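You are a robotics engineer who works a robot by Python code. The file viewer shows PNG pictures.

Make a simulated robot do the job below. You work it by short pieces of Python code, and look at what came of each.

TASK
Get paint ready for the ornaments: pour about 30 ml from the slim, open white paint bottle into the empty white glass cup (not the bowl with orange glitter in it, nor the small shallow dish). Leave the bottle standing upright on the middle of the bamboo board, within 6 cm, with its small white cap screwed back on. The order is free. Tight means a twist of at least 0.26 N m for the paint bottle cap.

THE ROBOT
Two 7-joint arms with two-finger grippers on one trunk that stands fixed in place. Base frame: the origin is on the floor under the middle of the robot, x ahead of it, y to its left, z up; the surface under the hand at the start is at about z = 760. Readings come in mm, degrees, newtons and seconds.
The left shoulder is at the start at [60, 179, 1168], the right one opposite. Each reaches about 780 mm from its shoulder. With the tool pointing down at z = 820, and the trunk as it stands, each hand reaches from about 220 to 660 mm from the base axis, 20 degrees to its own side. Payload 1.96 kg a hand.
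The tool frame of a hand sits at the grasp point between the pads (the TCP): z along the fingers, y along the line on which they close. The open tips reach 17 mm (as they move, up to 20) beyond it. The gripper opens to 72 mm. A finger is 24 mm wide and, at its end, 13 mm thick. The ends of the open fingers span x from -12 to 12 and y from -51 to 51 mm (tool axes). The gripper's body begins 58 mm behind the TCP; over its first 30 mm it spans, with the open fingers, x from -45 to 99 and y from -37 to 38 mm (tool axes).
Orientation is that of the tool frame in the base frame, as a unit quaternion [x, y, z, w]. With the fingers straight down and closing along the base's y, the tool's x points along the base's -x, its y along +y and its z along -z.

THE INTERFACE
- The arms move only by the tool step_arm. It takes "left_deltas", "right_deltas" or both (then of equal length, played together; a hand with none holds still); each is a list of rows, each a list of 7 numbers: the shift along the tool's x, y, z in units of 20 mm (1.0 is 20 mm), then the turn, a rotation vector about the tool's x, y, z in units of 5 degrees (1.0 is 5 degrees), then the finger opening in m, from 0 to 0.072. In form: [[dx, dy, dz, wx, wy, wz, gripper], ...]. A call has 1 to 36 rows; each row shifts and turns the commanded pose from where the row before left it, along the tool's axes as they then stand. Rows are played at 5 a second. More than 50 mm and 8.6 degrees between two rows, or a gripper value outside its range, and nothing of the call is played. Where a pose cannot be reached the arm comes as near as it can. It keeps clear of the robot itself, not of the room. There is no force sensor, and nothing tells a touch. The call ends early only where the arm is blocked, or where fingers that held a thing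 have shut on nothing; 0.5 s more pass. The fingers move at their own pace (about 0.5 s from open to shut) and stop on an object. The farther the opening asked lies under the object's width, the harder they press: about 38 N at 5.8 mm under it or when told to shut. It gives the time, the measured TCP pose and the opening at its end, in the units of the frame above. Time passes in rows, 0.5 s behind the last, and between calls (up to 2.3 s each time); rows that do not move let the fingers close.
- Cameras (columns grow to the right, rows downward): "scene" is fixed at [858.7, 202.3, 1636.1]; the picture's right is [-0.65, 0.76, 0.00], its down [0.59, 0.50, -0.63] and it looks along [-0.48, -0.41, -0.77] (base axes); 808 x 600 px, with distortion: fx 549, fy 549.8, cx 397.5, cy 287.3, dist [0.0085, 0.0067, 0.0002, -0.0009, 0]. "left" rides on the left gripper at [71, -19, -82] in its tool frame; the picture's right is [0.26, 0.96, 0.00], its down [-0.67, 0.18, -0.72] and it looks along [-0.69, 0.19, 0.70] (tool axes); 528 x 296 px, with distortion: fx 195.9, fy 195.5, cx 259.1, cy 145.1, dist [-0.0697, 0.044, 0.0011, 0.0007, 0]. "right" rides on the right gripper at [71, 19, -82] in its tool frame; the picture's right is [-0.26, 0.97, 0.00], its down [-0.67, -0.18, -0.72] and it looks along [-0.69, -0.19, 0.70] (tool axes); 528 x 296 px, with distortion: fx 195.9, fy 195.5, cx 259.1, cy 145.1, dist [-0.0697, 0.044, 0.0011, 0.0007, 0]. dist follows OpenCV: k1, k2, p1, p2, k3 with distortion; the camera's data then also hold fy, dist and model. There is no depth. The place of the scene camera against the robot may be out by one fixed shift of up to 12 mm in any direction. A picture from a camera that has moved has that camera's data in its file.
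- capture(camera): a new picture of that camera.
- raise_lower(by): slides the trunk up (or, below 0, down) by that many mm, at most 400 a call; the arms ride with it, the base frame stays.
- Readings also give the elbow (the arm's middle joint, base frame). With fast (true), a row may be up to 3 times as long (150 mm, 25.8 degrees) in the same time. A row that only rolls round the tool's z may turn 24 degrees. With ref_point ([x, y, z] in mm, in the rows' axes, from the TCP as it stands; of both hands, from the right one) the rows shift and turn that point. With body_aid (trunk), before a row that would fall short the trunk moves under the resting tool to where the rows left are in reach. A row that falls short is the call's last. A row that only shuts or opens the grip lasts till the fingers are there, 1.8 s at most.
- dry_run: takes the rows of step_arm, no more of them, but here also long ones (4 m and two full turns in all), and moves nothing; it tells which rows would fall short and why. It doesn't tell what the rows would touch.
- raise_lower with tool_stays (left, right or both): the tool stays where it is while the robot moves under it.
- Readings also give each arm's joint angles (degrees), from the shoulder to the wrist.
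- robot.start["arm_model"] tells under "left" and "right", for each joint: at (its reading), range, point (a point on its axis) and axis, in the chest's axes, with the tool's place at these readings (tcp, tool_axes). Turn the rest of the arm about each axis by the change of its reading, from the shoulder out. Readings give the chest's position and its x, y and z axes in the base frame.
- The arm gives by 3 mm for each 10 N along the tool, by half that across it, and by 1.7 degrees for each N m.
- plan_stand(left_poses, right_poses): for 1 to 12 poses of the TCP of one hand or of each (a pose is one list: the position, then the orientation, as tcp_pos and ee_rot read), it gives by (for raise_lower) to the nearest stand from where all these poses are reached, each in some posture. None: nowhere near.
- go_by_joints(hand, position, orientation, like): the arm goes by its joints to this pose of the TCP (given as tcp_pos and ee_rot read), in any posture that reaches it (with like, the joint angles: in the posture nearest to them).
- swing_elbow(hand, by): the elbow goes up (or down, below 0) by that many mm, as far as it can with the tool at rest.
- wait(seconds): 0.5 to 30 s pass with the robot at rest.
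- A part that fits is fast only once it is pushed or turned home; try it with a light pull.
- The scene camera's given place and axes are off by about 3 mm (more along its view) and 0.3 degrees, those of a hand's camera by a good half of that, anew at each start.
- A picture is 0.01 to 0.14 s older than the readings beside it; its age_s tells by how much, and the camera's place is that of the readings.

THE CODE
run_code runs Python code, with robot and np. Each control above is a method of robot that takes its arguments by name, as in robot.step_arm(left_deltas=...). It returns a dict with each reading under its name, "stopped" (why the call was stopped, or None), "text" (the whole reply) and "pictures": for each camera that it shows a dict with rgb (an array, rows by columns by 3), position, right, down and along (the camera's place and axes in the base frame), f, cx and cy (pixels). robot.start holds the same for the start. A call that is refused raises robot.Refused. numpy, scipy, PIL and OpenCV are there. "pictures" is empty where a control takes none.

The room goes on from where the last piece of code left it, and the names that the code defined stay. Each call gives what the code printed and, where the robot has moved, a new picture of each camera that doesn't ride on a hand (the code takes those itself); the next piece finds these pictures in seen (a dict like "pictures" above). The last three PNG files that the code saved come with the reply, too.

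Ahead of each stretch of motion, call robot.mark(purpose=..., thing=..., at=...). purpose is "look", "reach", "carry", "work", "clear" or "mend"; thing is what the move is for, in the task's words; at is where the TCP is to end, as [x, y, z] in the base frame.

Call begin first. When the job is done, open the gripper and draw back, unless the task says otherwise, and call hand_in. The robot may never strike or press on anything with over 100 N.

Request:
begin()

```text
The code runs in /workdir/runs/start0.
t: 0.0
left_tcp_pos: [395.6, -68.4, 1061.9]
left_ee_rot: [-0.001, 1.0, 0.0, 0.0]
left_opening: 72.0
left_joint angles: [-35.7, 23.5, 0.7, 101.4, -0.3, 55.0, 36.5]
left_elbow: [172.9, 93.8, 1402.5]
right_tcp_pos: [68.2, -527.0, 1049.7]
right_ee_rot: [0.0, 1.0, 0.0, 0.0]
right_opening: 72.0
right_joint angles: [87.9, 12.5, -1.0, 119.9, 0.3, 47.7, -89.0]
right_elbow: [63.8, -272.0, 1424.4]
trunk travel left (down, up): [-713.0, 277.0]
chest position: [1.2, -1.2, 1167.9]
chest axes: [[1.0, 0.0002, -0.0006], [-0.0002, 1.0, 0.0016], [0.0006, -0.0016, 1.0]]
at 0 s; pictures: scene
```

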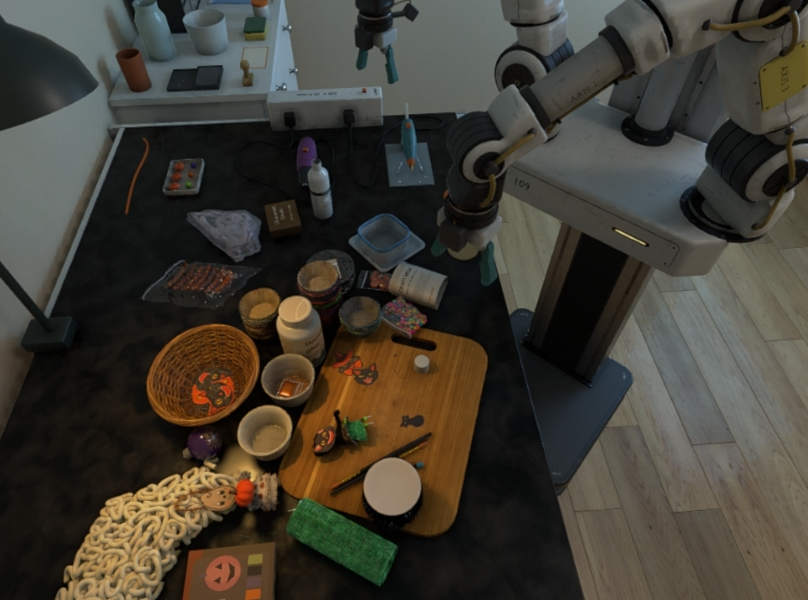

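```python
from PIL import Image
import cv2, json
s=robot.start
print(s.keys())
print({k:v for k,v in s.items() if k not in('pictures','text')})
p=robot.capture(camera='scene')
print(p['text'])
sc=p['pictures']['scene']
print({k:v for k,v in sc.items() if k!='rgb'})
def save(pic,name,box=None,k=2,gain=1.0):
    a=pic['rgb'] if isinstance(pic,dict) else pic
    a=np.asarray(a)
    if gain!=1: a=(255*(a/255.)**(1/gain)).astype(np.uint8)
    im=Image.fromarray(a)
    if box: im=im.crop(box)
    im=im.resize((int(im.width*k),int(im.height*k)),Image.BICUBIC)
    im.save(name)
save(sc,'a.png',(200,230,520,560),3.5,1.4)
L0=robot.capture(camera='left')['pictures']['left'];R0=robot.capture(camera='right')['pictures']['right']
save(L0,'l.png',k=2.5,gain=1.3);save(R0,'r.png',k=2.5,gain=1.3)
```

```text
dict_keys(['stopped', 'text', 't', 'left_tcp_pos', 'left_ee_rot', 'left_opening', 'left_joint angles', 'left_elbow', 'right_tcp_pos', 'right_ee_rot', 'right_opening', 'right_joint angles', 'right_elbow', 'trunk travel left (down, up)', 'chest position', 'chest axes', 'pictures', 'arm_model'])
{'stopped': None, 't': 0.0, 'left_tcp_pos': [395.6, -68.4, 1061.9], 'left_ee_rot': [-0.001, 1.0, 0.0, 0.0], 'left_opening': 72.0, 'left_joint angles': [-35.7, 23.5, 0.7, 101.4, -0.3, 55.0, 36.5], 'left_elbow': [172.9, 93.8, 1402.5], 'right_tcp_pos': [68.2, -527.0, 1049.7], 'right_ee_rot': [0.0, 1.0, 0.0, 0.0], 'right_opening': 72.0, 'right_joint angles': [87.9, 12.5, -1.0, 119.9, 0.3, 47.7, -89.0], 'right_elbow': [63.8, -272.0, 1424.4], 'trunk travel left (down, up)': [-713.0, 277.0], 'chest position': [1.2, -1.2, 1167.9], 'chest axes': [[1.0, 0.0002, -0.0006], [-0.0002, 1.0, 0.0016], [0.0006, -0.0016, 1.0]], 'arm_model': {'left': {'at': [-35.69, 23.48, 0.66, 101.45, -0.29, 54.96, 36.49], 'range':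 [[-129.0, 129.0], [-18.0, 155.0], [-147.0, 147.0], [2.0, 147.0], [-164.0, 164.0], [-115.0, 55.0], [-172.0, 172.0]], 'point': [[59.4, 180.2, -99.9], [59.3, 180.4, 0.1], [85.5, 161.7, 74.5], [172.0, 99.2, 234.1], [254.1, 38.7, 205.3], [394.5, -65.3, 83.6], [394.6, -65.5, 13.6]], 'axis': [[-0.0006, 0.0016, 1.0], [0.5834, 0.8122, -0.0009], [-0.3231, 0.2311, -0.9177], [0.592, 0.8059, -0.0055], [-0.6595, 0.4884, 0.5714], [0.5944, 0.8042, -0.0013], [-0.0019, 0.003, 1.0]], 'slides': [False, False, False, False, False, False, False], 'tcp': [394.9, -65.9, -104.4], 'tool_axes': [[-1.0, -0.0004, -0.0019], [-0.0004, 1.0, -0.003], [0.0019, -0.003, -1.0]]}, 'right': {'at': [87.92, 12.47, -0.95, 119.86, 0.27, 47.65, -89.03], 'range': [[-129.0, 129.0], [-18.0, 155.0], [-147.0, 147.0], [2.0, 147.0], [-164.0, 164.0], [-115.0, 55.0], [-172.0, 172.0]], 'point': [[59.4, -176.9, -99.3], [59.3, -176.7, 0.7], [59.9, -194.1, 79.8], [61.9, -268.3, 256.9], [63.7, -365.7, 215.2], [66.5, -523.3, 72.1], [66.5, -523.4, 2.1]], 'axis': [[0.0006, -0.0016, -1.0], [0.9993, 0.0363, 0.0005], [0.0073, -0.2143, 0.9767], [0.9998, 0.0201, -0.003], [0.0128, -0.7402, -0.6722], [0.9999, 0.0169, 0.0005], [0.0005, -0.0019, -1.0]], 'slides': [False, False, False, False, False, False, False], 'tcp': [66.6, -523.6, -115.9], 'tool_axes': [[-1.0, 0.0, -0.0005], [0.0, 1.0, -0.0019], [0.0005, -0.0019, -1.0]]}}}
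taken
{'position': array([ 858.7,  202.3, 1636.1]), 'right': array([-0.6497,  0.7601,  0.    ]), 'down': array([ 0.5883,  0.5029, -0.6332]), 'along': array([-0.4813, -0.4114, -0.774 ]), 'f': 549.0, 'cx': 397.5, 'cy': 287.3, 'fy': 549.8, 'dist': array([ 0.0085,  0.0067,  0.0002, -0.0009,  0.    ]), 'model': 'radial', 'age_s': 0.075}
at 0 s; pictures: a.png, l.png, r.png
```

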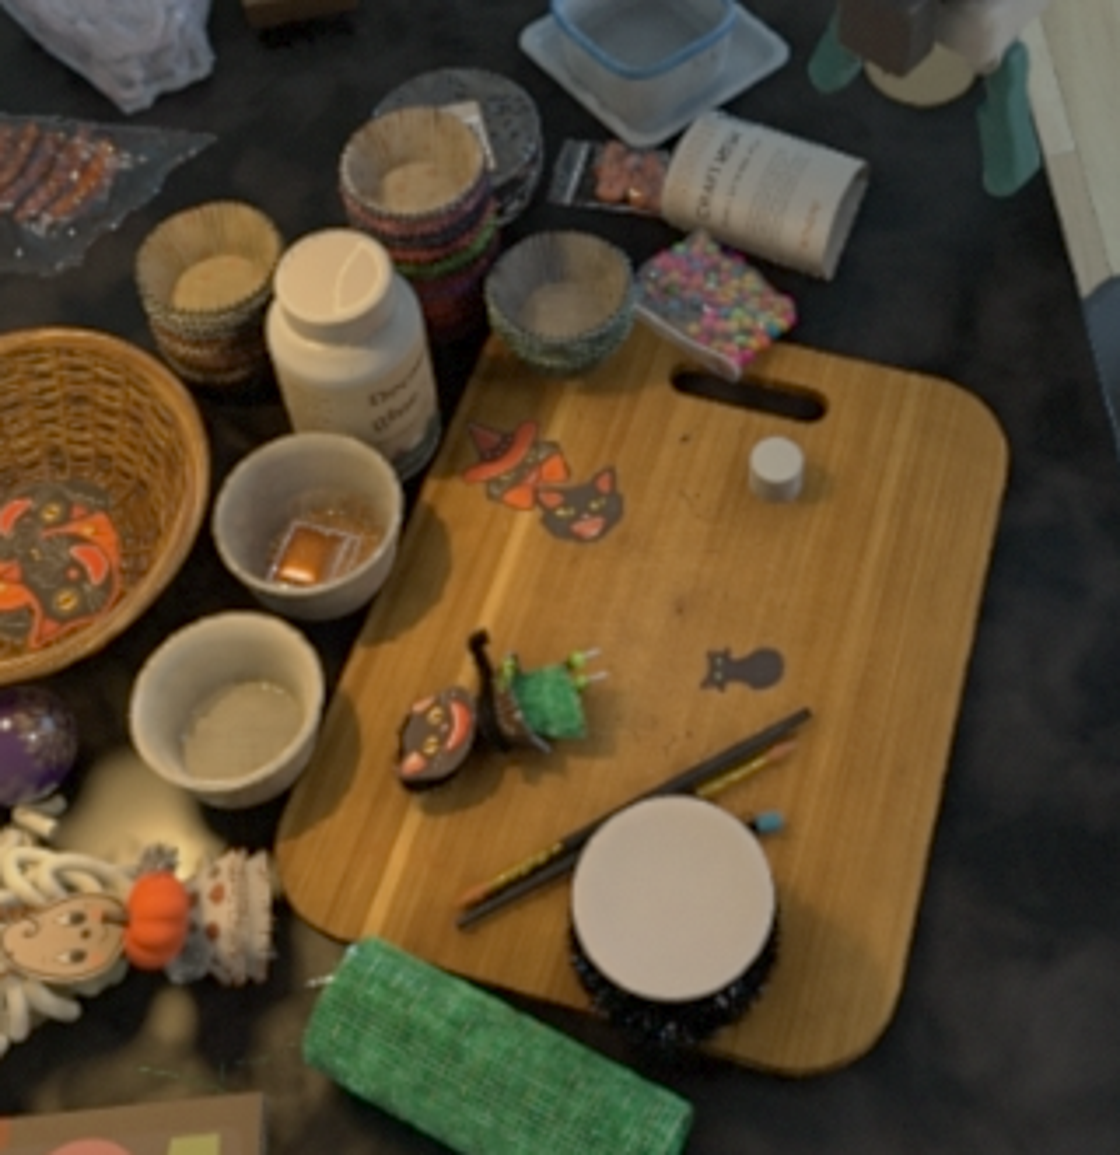

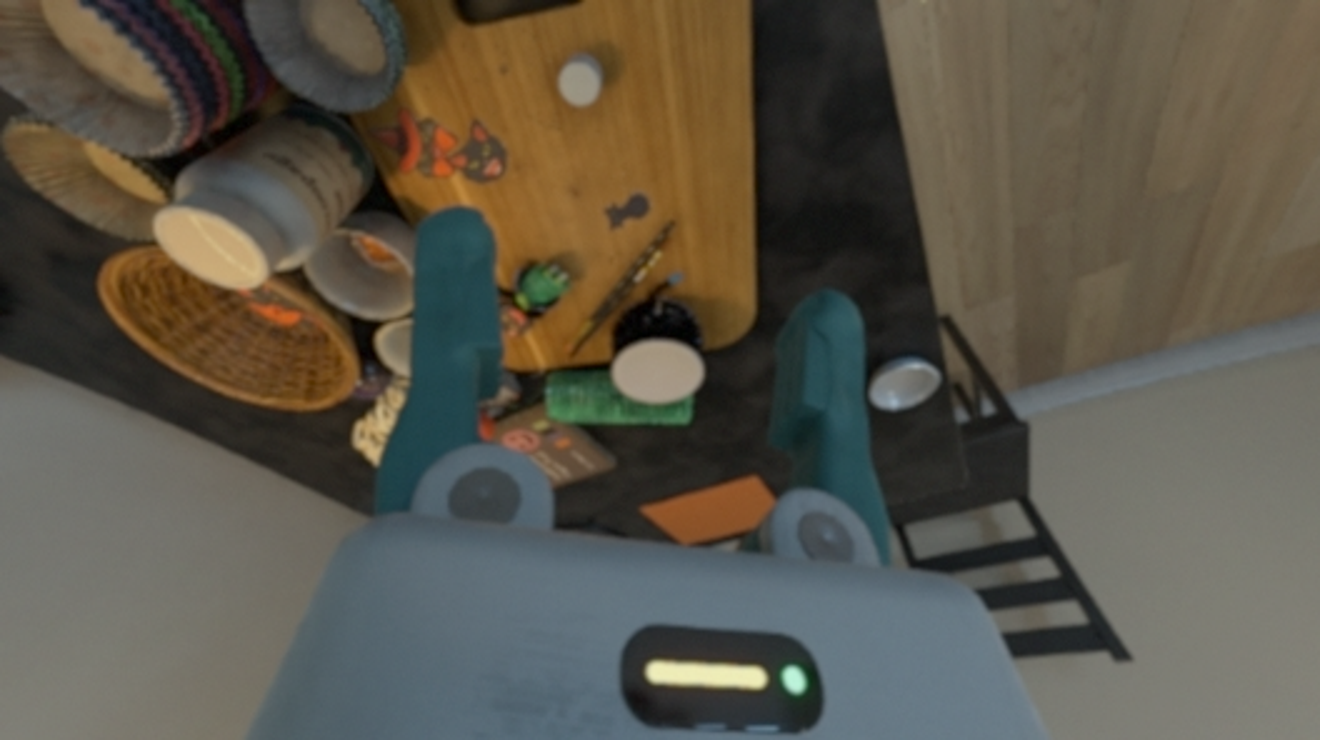

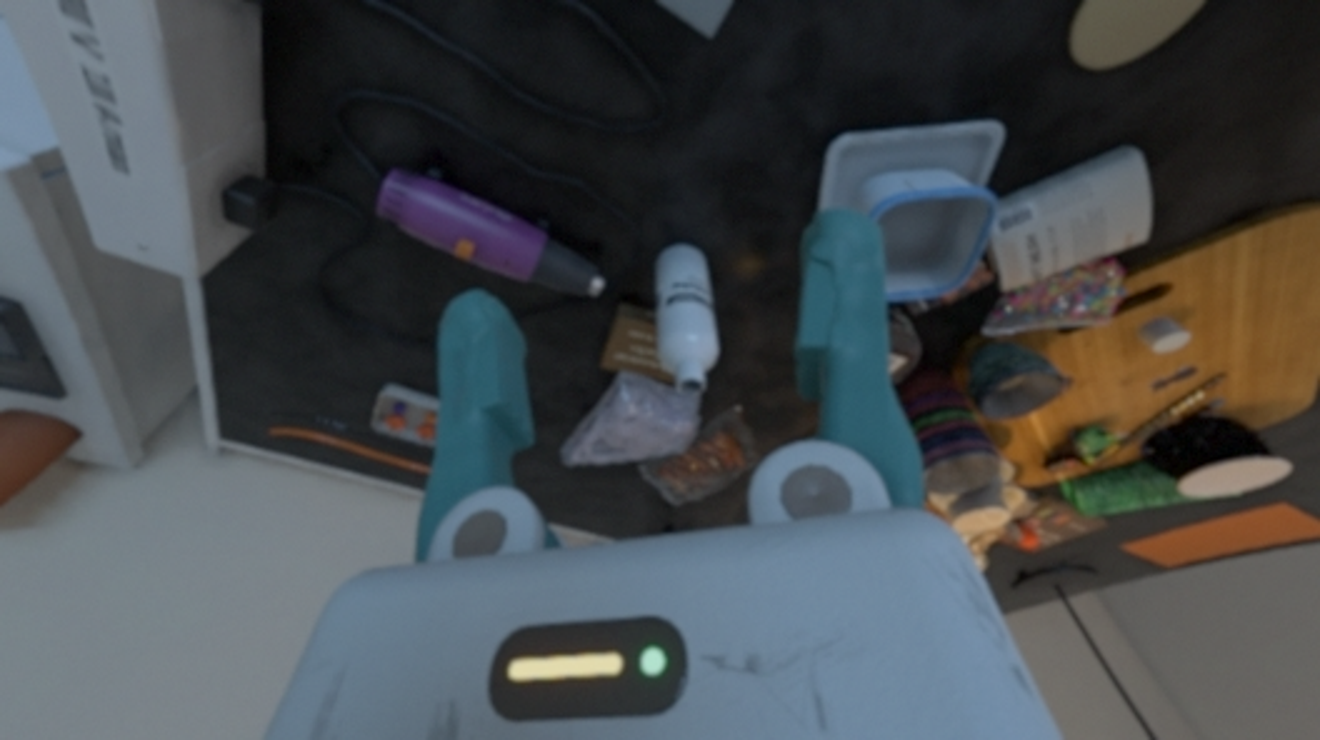

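```python
from scipy.spatial.transform import Rotation as Rot, Slerp
def KD(p): return np.array([[p['f'],0,p['cx']],[0,p['fy'],p['cy']],[0,0,1.]]),np.array(p['dist'],float)
def RC(p): return np.array([p['right'],p['down'],p['along']],float).T
def ray(p,u,v):
    K,D=KD(p)
    n=cv2.undistortPointsIter(np.array([[[u,v]]],float),K,D,None,None,(3,100,1e-9))[0,0]
    d=RC(p)@np.array([n[0],n[1],1]);return np.array(p['position'],float),d/np.linalg.norm(d)
def onz(p,u,v,z):
    o,d=ray(p,u,v);return o+d*(z-o[2])/d[2]
def proj(p,X):
    X=np.atleast_2d(np.array(X,float));K,D=KD(p)
    c=(X-np.array(p['position']))@RC(p)
    return cv2.projectPoints(c,np.zeros(3),np.zeros(3),K,D)[0][:,0]
def tri(*obs):
    A=np.zeros((3,3));b=np.zeros(3);rs=[]
    for p,u,v in obs:
        o,d=ray(p,u,v);M=np.eye(3)-np.outer(d,d);A+=M;b+=M@o;rs.append((o,M))
    X=np.linalg.solve(A,b);return X,[round(np.linalg.norm(M@(X-o)),1) for o,M in rs]
np.set_printoptions(precision=2,suppress=True)
from PIL import ImageDraw
def zoom(pic,name,box,k=8,gain=1.4,pts=None,step=10,curves=None):
    a=np.asarray(pic['rgb']);a=(255*(a/255.)**(1/gain)).astype(np.uint8)
    im=Image.fromarray(a).crop(box);im=im.resize((im.width*k,im.height*k),Image.BICUBIC)
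    d=ImageDraw.Draw(im)
    f=lambda u,v:((u-box[0]+.5)*k,(v-box[1]+.5)*k)
    for u in range((box[0]//step+1)*step,box[2],step):
        x,_=f(u,0);d.line([(x,0),(x,8)],fill='yellow');d.text((x+2,8),str(u),fill='yellow')
    for v in range((box[1]//step+1)*step,box[3],step):
        _,y=f(0,v);d.line([(0,y),(8,y)],fill='yellow');d.text((10,y-5),str(v),fill='yellow')
    if pts is not None:
        for u,v in pts:
            x,y=f(u,v);d.ellipse([x-1.5,y-1.5,x+1.5,y+1.5],fill='red')
    if curves is not None:
        for c in curves:
            d.line([f(u,v) for u,v in c],fill='red',width=1)
    if name: im.save(name)
    return im
zoom(sc,'a.png',(280,140,360,230),11)
zoom(R0,'r.png',(235,85,315,175),11)
save(sc,'b.png',k=1.8,gain=1.6)
print({k:v for k,v in L0.items() if k!='rgb'});print({k:v for k,v in R0.items() if k!='rgb'})
```

```text
{'position': array([ 325.4,  -89.6, 1144.9]), 'right': array([-0.26,  0.96, -0.  ]), 'down': array([0.67, 0.18, 0.72]), 'along': array([ 0.69,  0.19, -0.7 ]), 'f': 195.9, 'cx': 259.1, 'cy': 145.1, 'fy': 195.5, 'dist': array([-0.07,  0.04,  0.  ,  0.  ,  0.  ]), 'model': 'radial', 'age_s': 0.047}
{'position': array([  -4.7, -508.4, 1131.2]), 'right': array([0.26, 0.96, 0.  ]), 'down': array([ 0.67, -0.18,  0.72]), 'along': array([ 0.69, -0.19, -0.7 ]), 'f': 195.9, 'cx': 259.1, 'cy': 145.1, 'fy': 195.5, 'dist': array([-0.07,  0.04,  0.  ,  0.  ,  0.  ]), 'model': 'radial', 'age_s': 0.024}
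at 0 s; pictures: a.png, r.png, b.png
```

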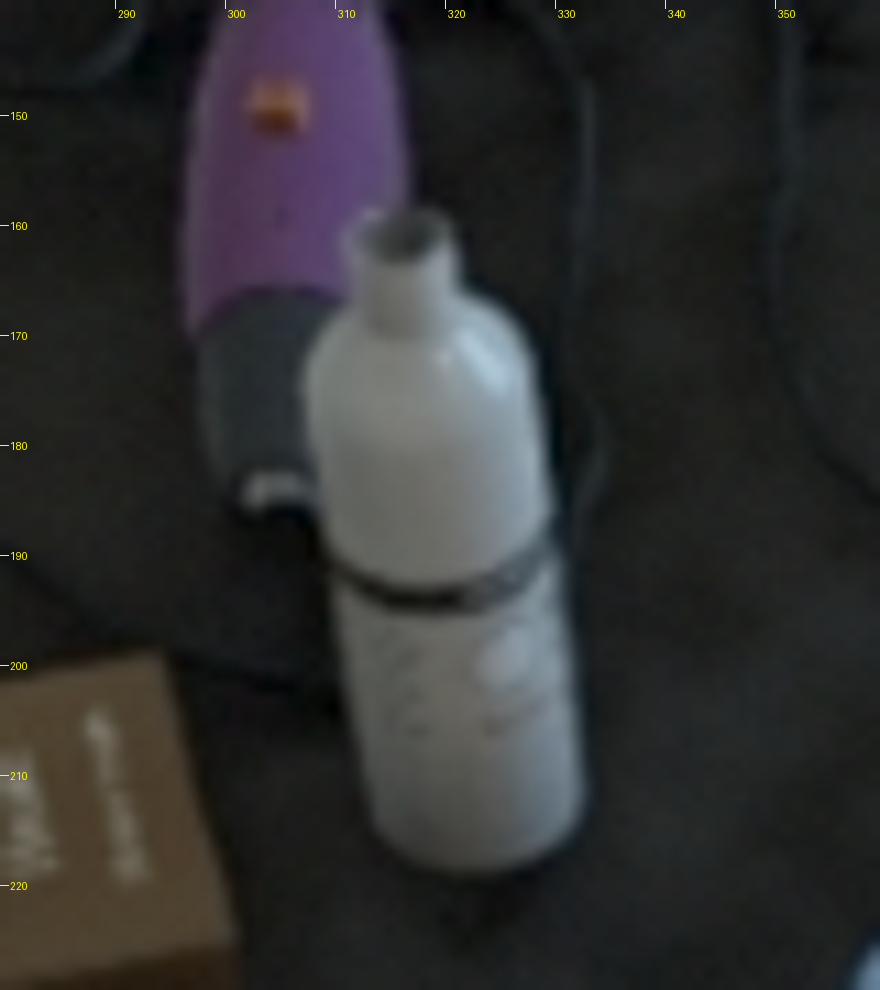

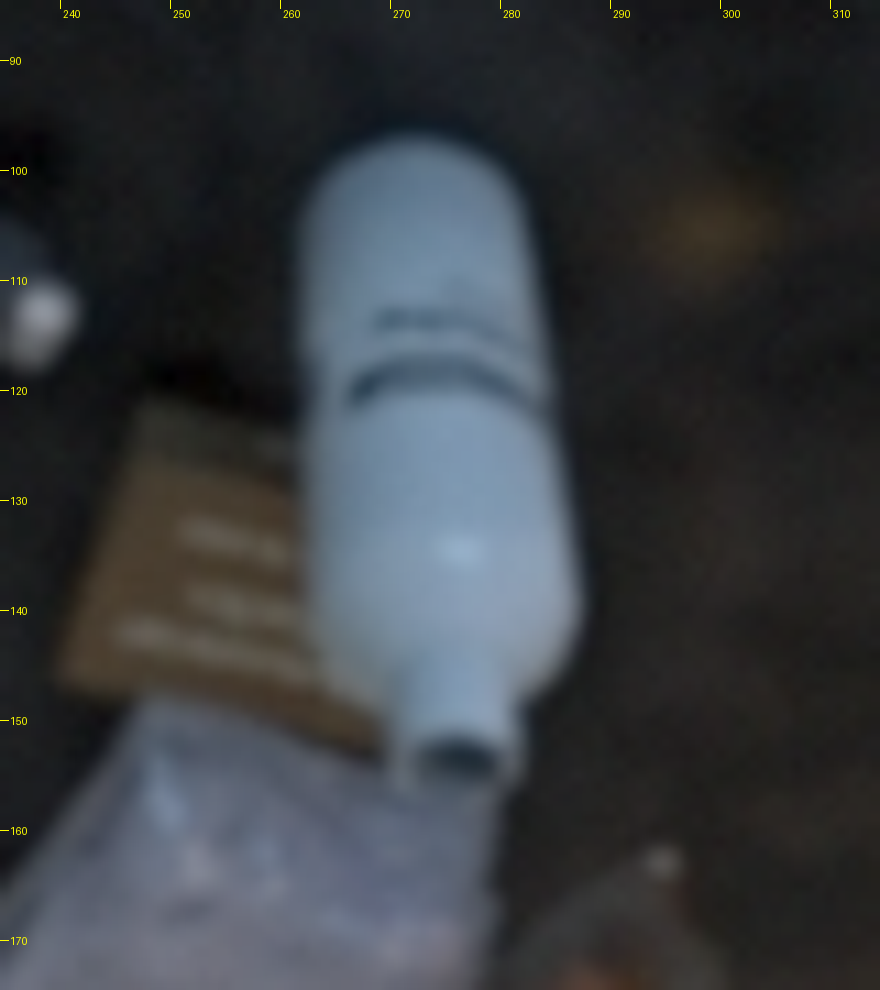

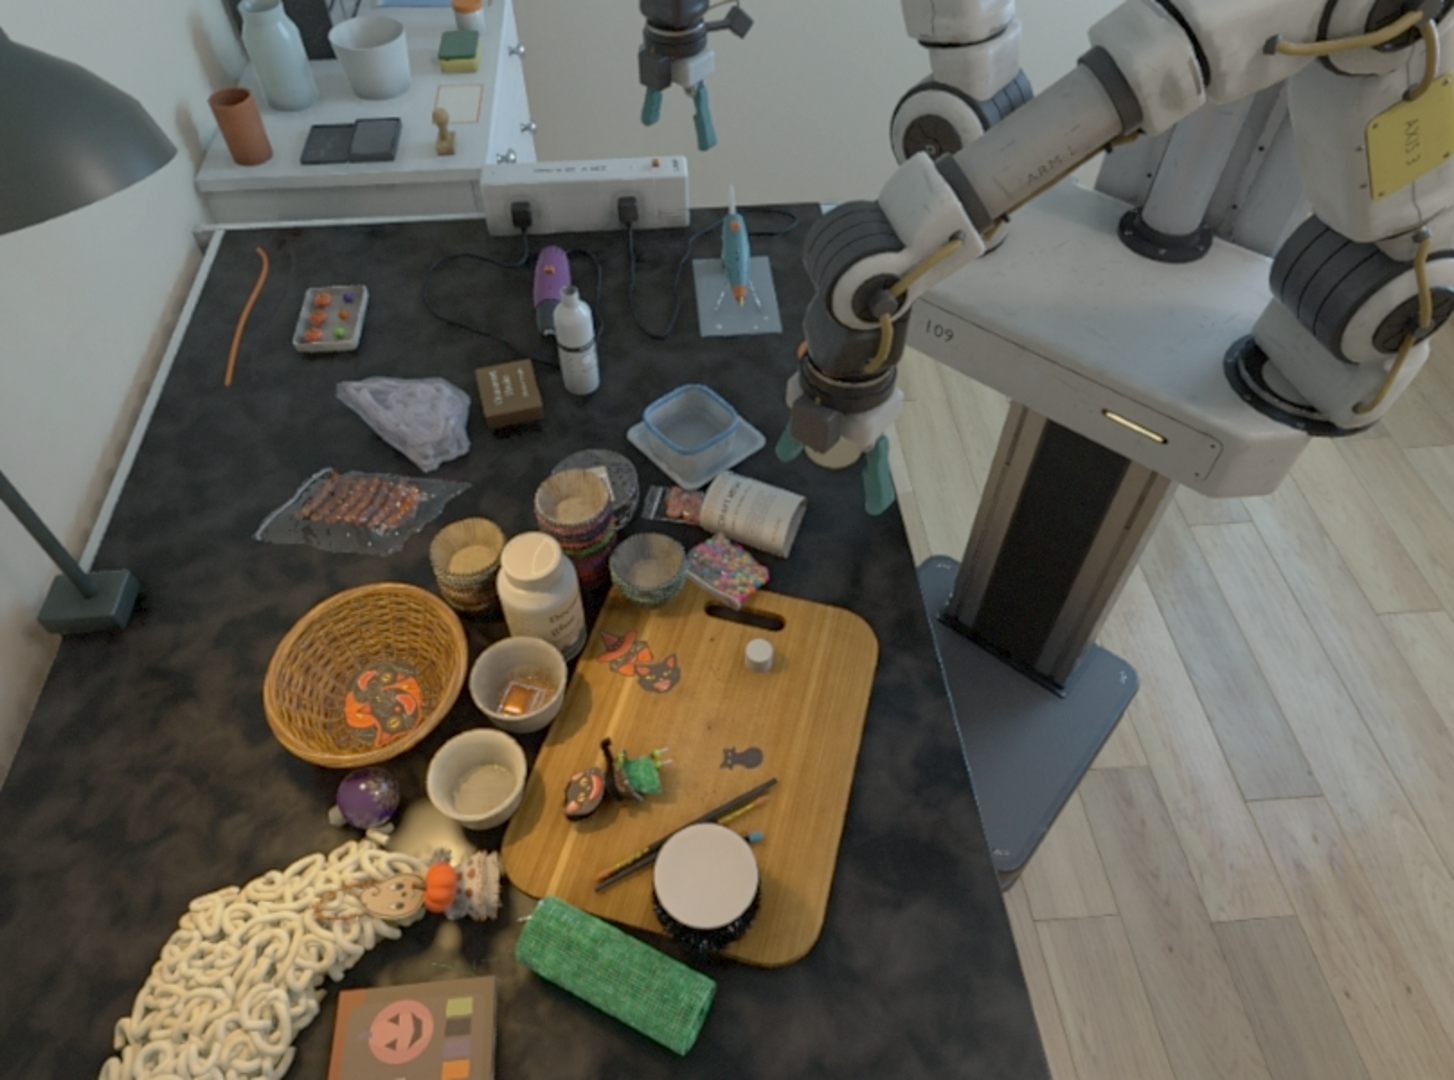

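```python
np.set_printoptions(precision=2,suppress=True)
print('mouth',tri((sc,316,161.2),(R0,276.3,153.7)))
print('base',tri((sc,322.7,212.5),(R0,272,105)))
print('cap top',tri((sc,200+777/3.5-.5,230+461/3.5-.5),(L0,579/2.5-.5,84/2.5-.5),(R0,1171/2.5-.5,341/2.5-.5)))
print('cap top',tri((sc,200+777/3.5-.5,230+461/3.5-.5),(L0,579/2.5-.5,84/2.5-.5)))
S=lambda x,y:(sc,200+x/3.5-.5,230+y/3.5-.5)
Lq=lambda x,y:(L0,x/2.5-.5,y/2.5-.5)
Rq=lambda x,y:(R0,x/2.5-.5,y/2.5-.5)
print('knot',tri(S(685,438),Lq(503,69)))
print('cat mouth',tri(S(590,527),Lq(494,167)))
print('blackcat',tri(S(765,668),Lq(638,206)))
print('spool top',tri(S(674,897),Lq(658,370),Rq(1235,476)))
print('jar top',tri(S(334,278),Lq(213,246)))
print('green',tri(S(548,700),Lq(541,287)))
print('liner stack top',tri(S(415,165),Lq(75,60)))
print('liner small',tri(S(560,290),Lq(315,35),Rq(1025,390)))
# top view
def topview(p,z,x0=-50,x1=850,y0=-800,y1=400,k=1.2):
    xs=np.arange(x1,x0,-1/k);ys=np.arange(y1,y0,-1/k)
    Y,X=np.meshgrid(ys,xs);P=np.stack([X,Y,np.full_like(X,z)],-1).reshape(-1,3)
    c=(P-p['position'])@RC(p);K,D=KD(p)
    x=c[:,0]/c[:,2];y=c[:,1]/c[:,2];r2=x*x+y*y;f=1+D[0]*r2+D[1]*r2*r2
    u=(x*f+2*D[2]*x*y+D[3]*(r2+2*x*x))*K[0,0]+K[0,2];v=(y*f+D[2]*(r2+2*y*y)+2*D[3]*x*y)*K[1,1]+K[1,2]
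    u[c[:,2]<=0]=-10
    a=cv2.remap(np.asarray(p['rgb']),u.reshape(X.shape).astype('f'),v.reshape(X.shape).astype('f'),cv2.INTER_CUBIC)
    im=Image.fromarray((255*(a/255.)**(1/1.5)).astype(np.uint8));d=ImageDraw.Draw(im)
    st=100 if x1-x0>450 else 20
    for x in range(int(np.ceil(x0/st))*st,int(x1),st):
        d.text((0,(x1-x)*k),str(x),fill='yellow')
        for y in range(int(np.ceil(y0/st))*st,int(y1),st):
            u=(y1-y)*k;v=(x1-x)*k;d.line([(u-3,v),(u+3,v)],fill='cyan');d.line([(u,v-3),(u,v+3)],fill='cyan');d.text((u,0),str(y),fill='yellow')
    return im
topview(sc,760).save('a.png')
zoom(sc,'b.png',(225,345,325,470),9)
```

```text
mouth (array([ 251.09, -545.86,  901.04]), [np.float64(0.7), np.float64(0.7)])
base (array([ 250.8 , -546.99,  751.85]), [np.float64(0.4), np.float64(0.4)])
cap top (array([ 432.95, -105.72,  789.9 ]), [np.float64(2.3), np.float64(3.1), np.float64(1.8)])
cap top (array([ 432.77, -107.16,  785.3 ]), [np.float64(1.9), np.float64(1.9)])
knot (array([ 442.94, -161.05,  764.71]), [np.float64(2.1), np.float64(2.1)])
cat mouth (array([ 515.77, -163.01,  765.75]), [np.float64(2.3), np.float64(2.3)])
blackcat (array([518.72, -44.52, 766.84]), [np.float64(2.0), np.float64(2.0)])
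spool top (array([645.68,   9.78, 829.77]), [np.float64(2.0), np.float64(4.0), np.float64(3.4)])
jar top (array([ 543.91, -298.52,  892.76]), [np.float64(3.7), np.float64(3.7)])
green (array([ 606.03, -109.05,  788.2 ]), [np.float64(4.9), np.float64(4.9)])
liner stack top (array([ 460.52, -329.79,  878.54]), [np.float64(3.3), np.float64(3.3)])
liner small (array([ 436.92, -248.84,  820.98]), [np.float64(5.6), np.float64(7.3), np.float64(5.7)])
at 0 s; pictures: a.png, b.png
```

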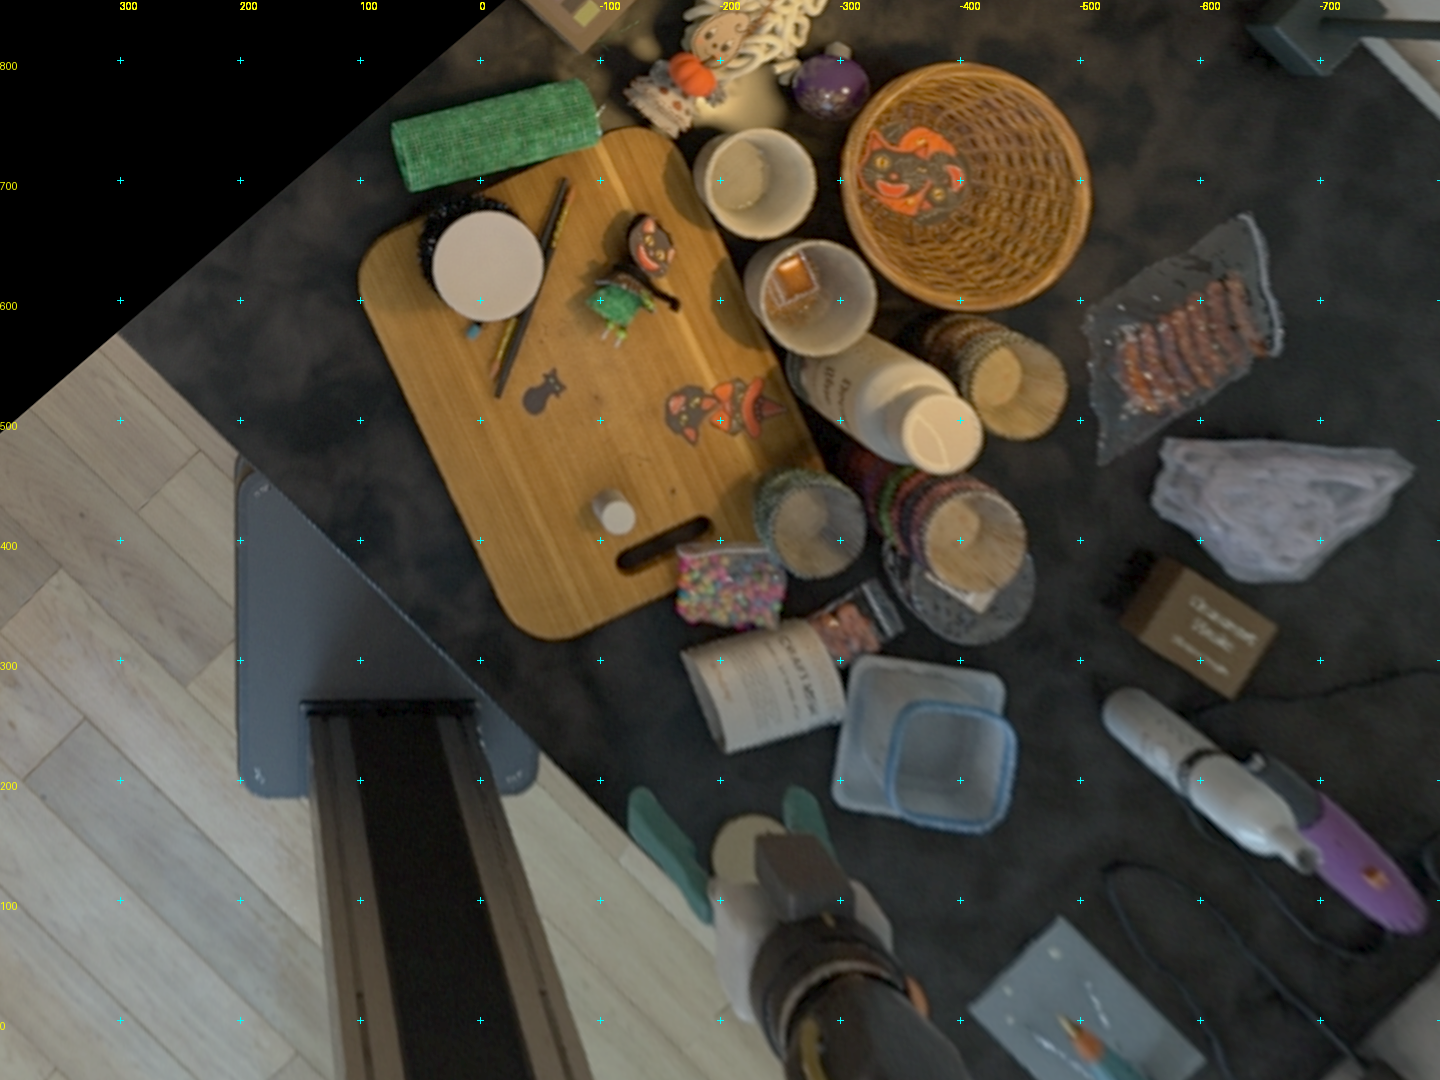

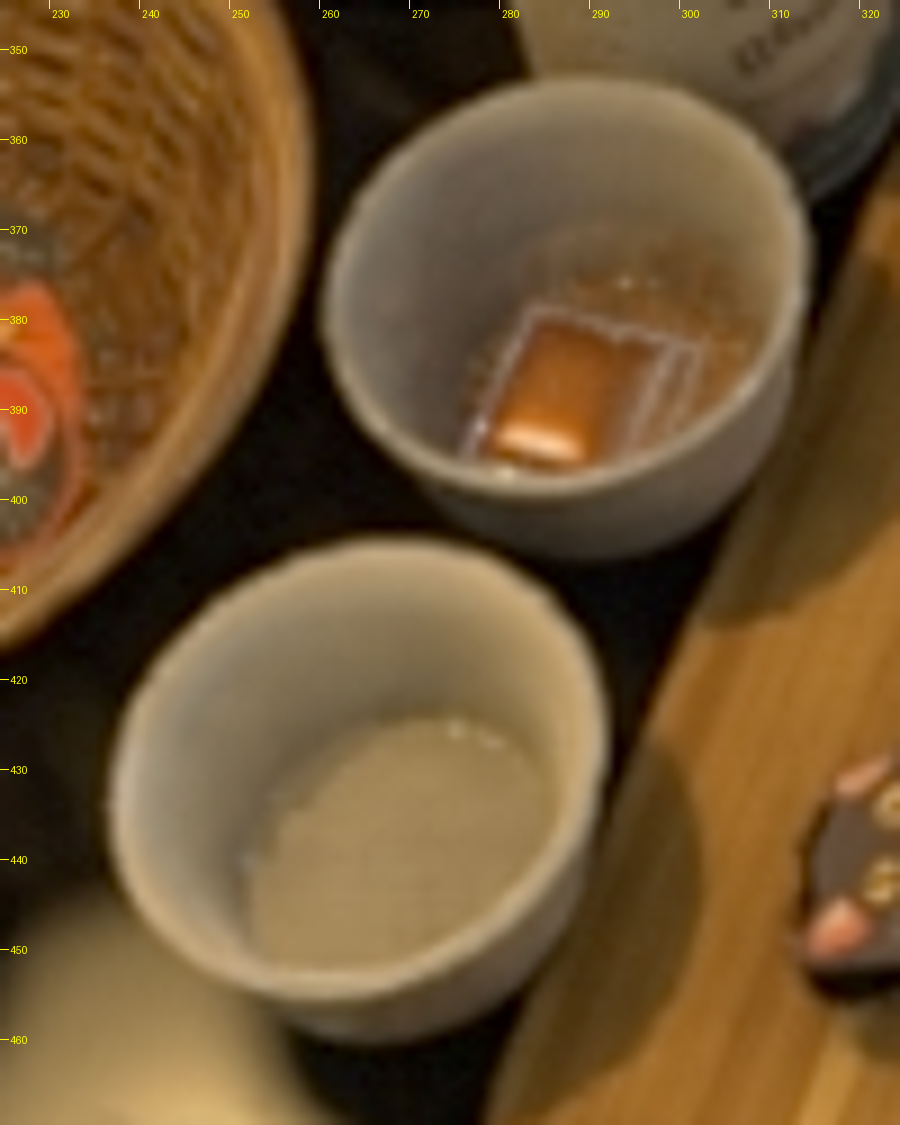

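```python
def avg(cam,n=6):
    ps=[robot.capture(camera=cam)['pictures'][cam] for i in range(n)]
    q=dict(ps[-1]);q['rgbf']=np.mean([np.asarray(p['rgb'],float) for p in ps],0);q['rgb']=q['rgbf'].round().astype(np.uint8);return q
S0=avg('scene',8);L0=avg('left');R0=avg('right')
print(robot.capture(camera='scene').keys())
print(np.abs(S0['rgbf']-sc['rgb']).mean())
def pose(r,h): return np.array(r[h+'_tcp_pos'],float),Rot.from_quat(r[h+'_ee_rot'])
def boxc(P,R,pic,x0,x1,y0,y1,z):
    return proj(pic,P+R.apply([[x0,y0,z],[x1,y0,z],[x1,y1,z],[x0,y1,z],[x0,y0,z]]))
P,R=pose(s,'right');zoom(S0,'a.png',(335,0,435,100),10,1.7,pts=proj(S0,[P,R0['position']]),curves=[boxc(P,R,S0,-45,99,-37,38,-58),boxc(P,R,S0,-12,12,-51,51,17)])
P,R=pose(s,'left');zoom(S0,'b.png',(415,150,535,300),7,1.7,pts=proj(S0,[P,L0['position']]),curves=[boxc(P,R,S0,-45,99,-37,38,-58),boxc(P,R,S0,-12,12,-51,51,17)])
zoom(L0,'l.png',(120,0,380,240),5,1.4,pts=proj(L0,[P]),curves=[boxc(P,R,L0,-12,12,-36,36,0),boxc(P,R,L0,-12,12,-51,51,17)])
```

```text
dict_keys(['stopped', 'text', 'taken', 'pictures'])
0.6447938153190319
at 0 s; pictures: a.png, b.png, l.png
```

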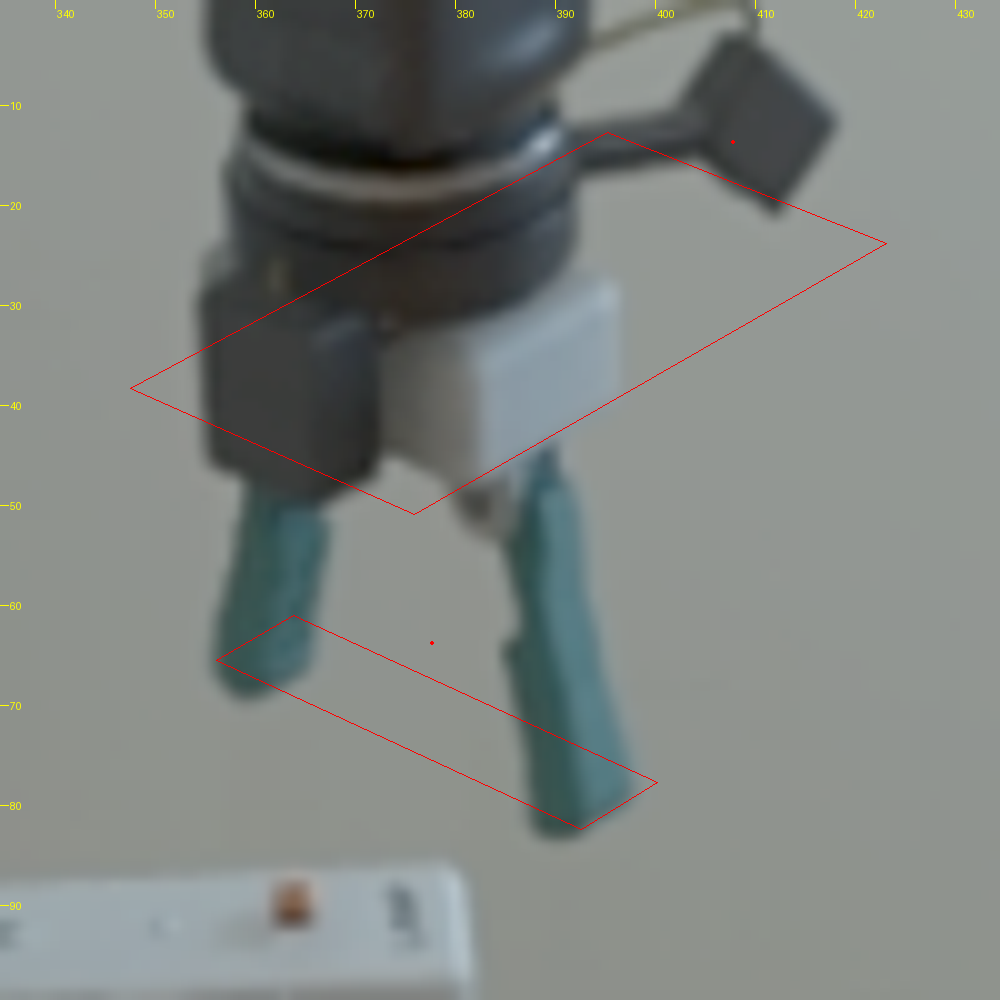

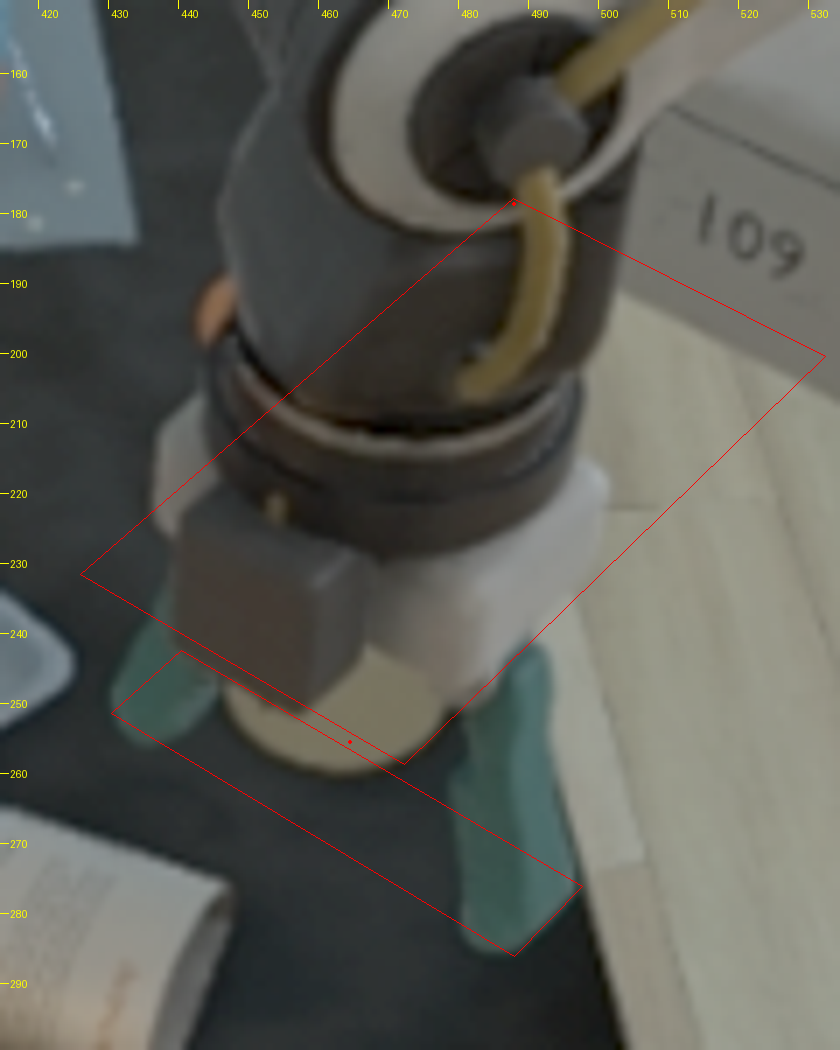

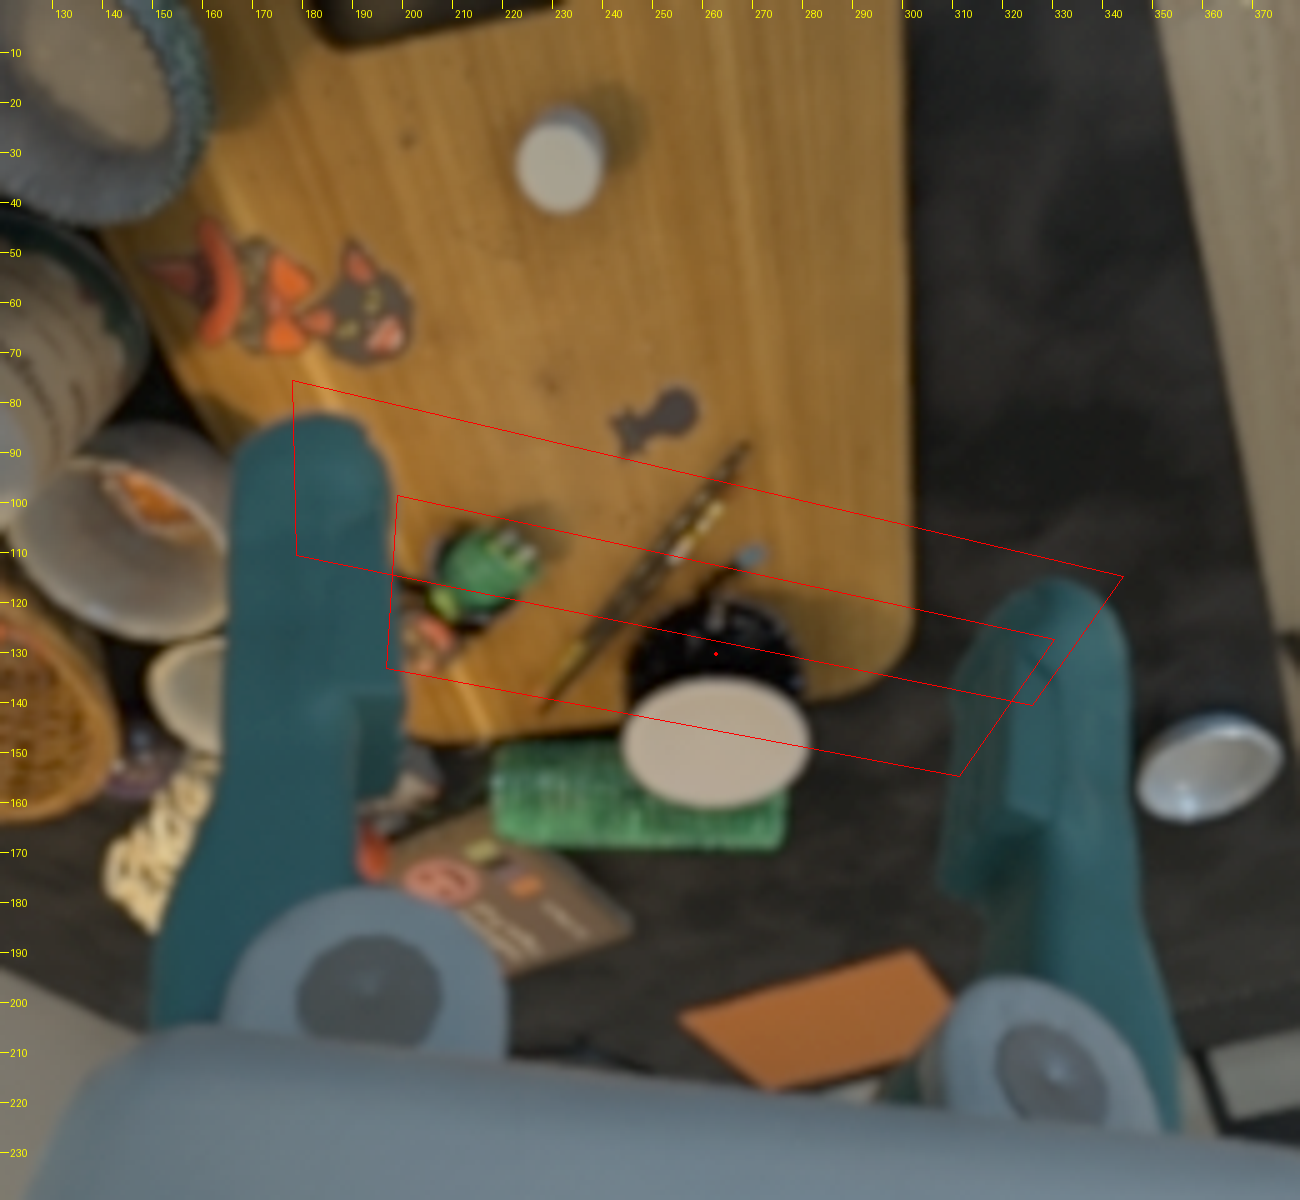

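```python
from scipy.optimize import least_squares
from scipy.ndimage import map_coordinates, gaussian_filter
def circ(c,r,n=48,ax=(0,0,1)):
    ax=np.array(ax,float);ax/=np.linalg.norm(ax);e1=np.cross([0,1,0] if abs(ax[1])<.9 else [1,0,0],ax);e1/=np.linalg.norm(e1);e2=np.cross(ax,e1)
    t=np.linspace(0,2*np.pi,n+1);return np.array(c,float)+r*(np.outer(np.cos(t),e1)+np.outer(np.sin(t),e2))
def fitc(p,uv,z):
    Q=np.array([onz(p,u,v,z)[:2] for u,v in uv])
    f=least_squares(lambda a:np.linalg.norm(Q-a[:2],axis=1)-a[2],[*Q.mean(0),30]);return f.x,np.std(f.fun)
Z=lambda pts,box,k:[(box[0]+x/k-.5,box[1]+y/k-.5) for x,y in pts]
rim=Z([(108,800),(130,700),(210,600),(300,552),(400,535),(500,558),(580,630),(609,730),(585,835),(500,935),(400,988),(320,999),(220,978),(140,905)],(225,345),9)
bot=Z([(246,900),(265,820),(330,750),(420,716),(500,725),(550,775)],(225,345),9)
for z in(790,800,805,810,815):print(z,fitc(S0,rim,z))
for z in(752,756,760):print(z,fitc(S0,bot,z))
cs=[]
for z in (790,800,810):
    a,_=fitc(S0,rim,z);cs.append(proj(L0,circ([a[0],a[1],z],a[2])))
zoom(L0,'l.png',(110,75,200,165),10,curves=cs)
rim2=Z([(322,310),(360,200),(450,115),(590,74),(700,97),(790,185),(811,260),(770,380),(660,465),(520,498),(420,475),(345,395)],(225,345),9)
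print('bowl',fitc(S0,rim2,810))
prof=[(0,22),(3,23),(60,23),(118,23),(133,10),(150,10.5)]
def bcurves(p,b,prof,ax=(0,0,1)): return [proj(p,circ(np.array(b)+np.array(ax)*h,r,ax=ax)) for h,r in prof]
i1=zoom(S0,None,(295,145,345,230),11,curves=bcurves(S0,[251,-546.5,751],prof))
i2=zoom(R0,None,(250,85,300,170),11,curves=bcurves(R0,[251,-546.5,751],prof))
def hcat(ims,name):
    im=Image.new('RGB',(sum(i.width for i in ims),max(i.height for i in ims)));x=0
    for i in ims: im.paste(i,(x,0));x+=i.width
    im.save(name)
hcat([i1,i2],'a.png')
cp=[(0,13.5),(21,13.5)]
hcat([zoom(S0,None,(405,345,440,385),16,curves=bcurves(S0,[433,-107,765],cp)),zoom(L0,None,(214,12,249,52),16,curves=bcurves(L0,[433,-107,765],cp)),zoom(R0,None,(448,112,483,152),16,curves=bcurves(R0,[433,-107,765],cp))],'b.png')
```

```text
790 (array([ 702.45, -218.61,   45.08]), np.float64(0.2499320406072272))
800 (array([ 704.3 , -213.63,   44.55]), np.float64(0.2469781103317691))
805 (array([ 705.22, -211.14,   44.28]), np.float64(0.245501145194026))
810 (array([ 706.14, -208.66,   44.01]), np.float64(0.2440241800563036))
815 (array([ 707.07, -206.17,   43.75]), np.float64(0.2425472149185741))
752 (array([ 703.27, -213.74,   30.34]), np.float64(0.4025184464181058))
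756 (array([ 703.98, -211.86,   30.21]), np.float64(0.400697301993625))
760 (array([ 704.68, -209.97,   30.07]), np.float64(0.39887615756916045))
bowl (array([ 616.34, -253.26,   45.91]), np.float64(0.3993631976802082))
at 0 s; pictures: l.png, a.png, b.png
```

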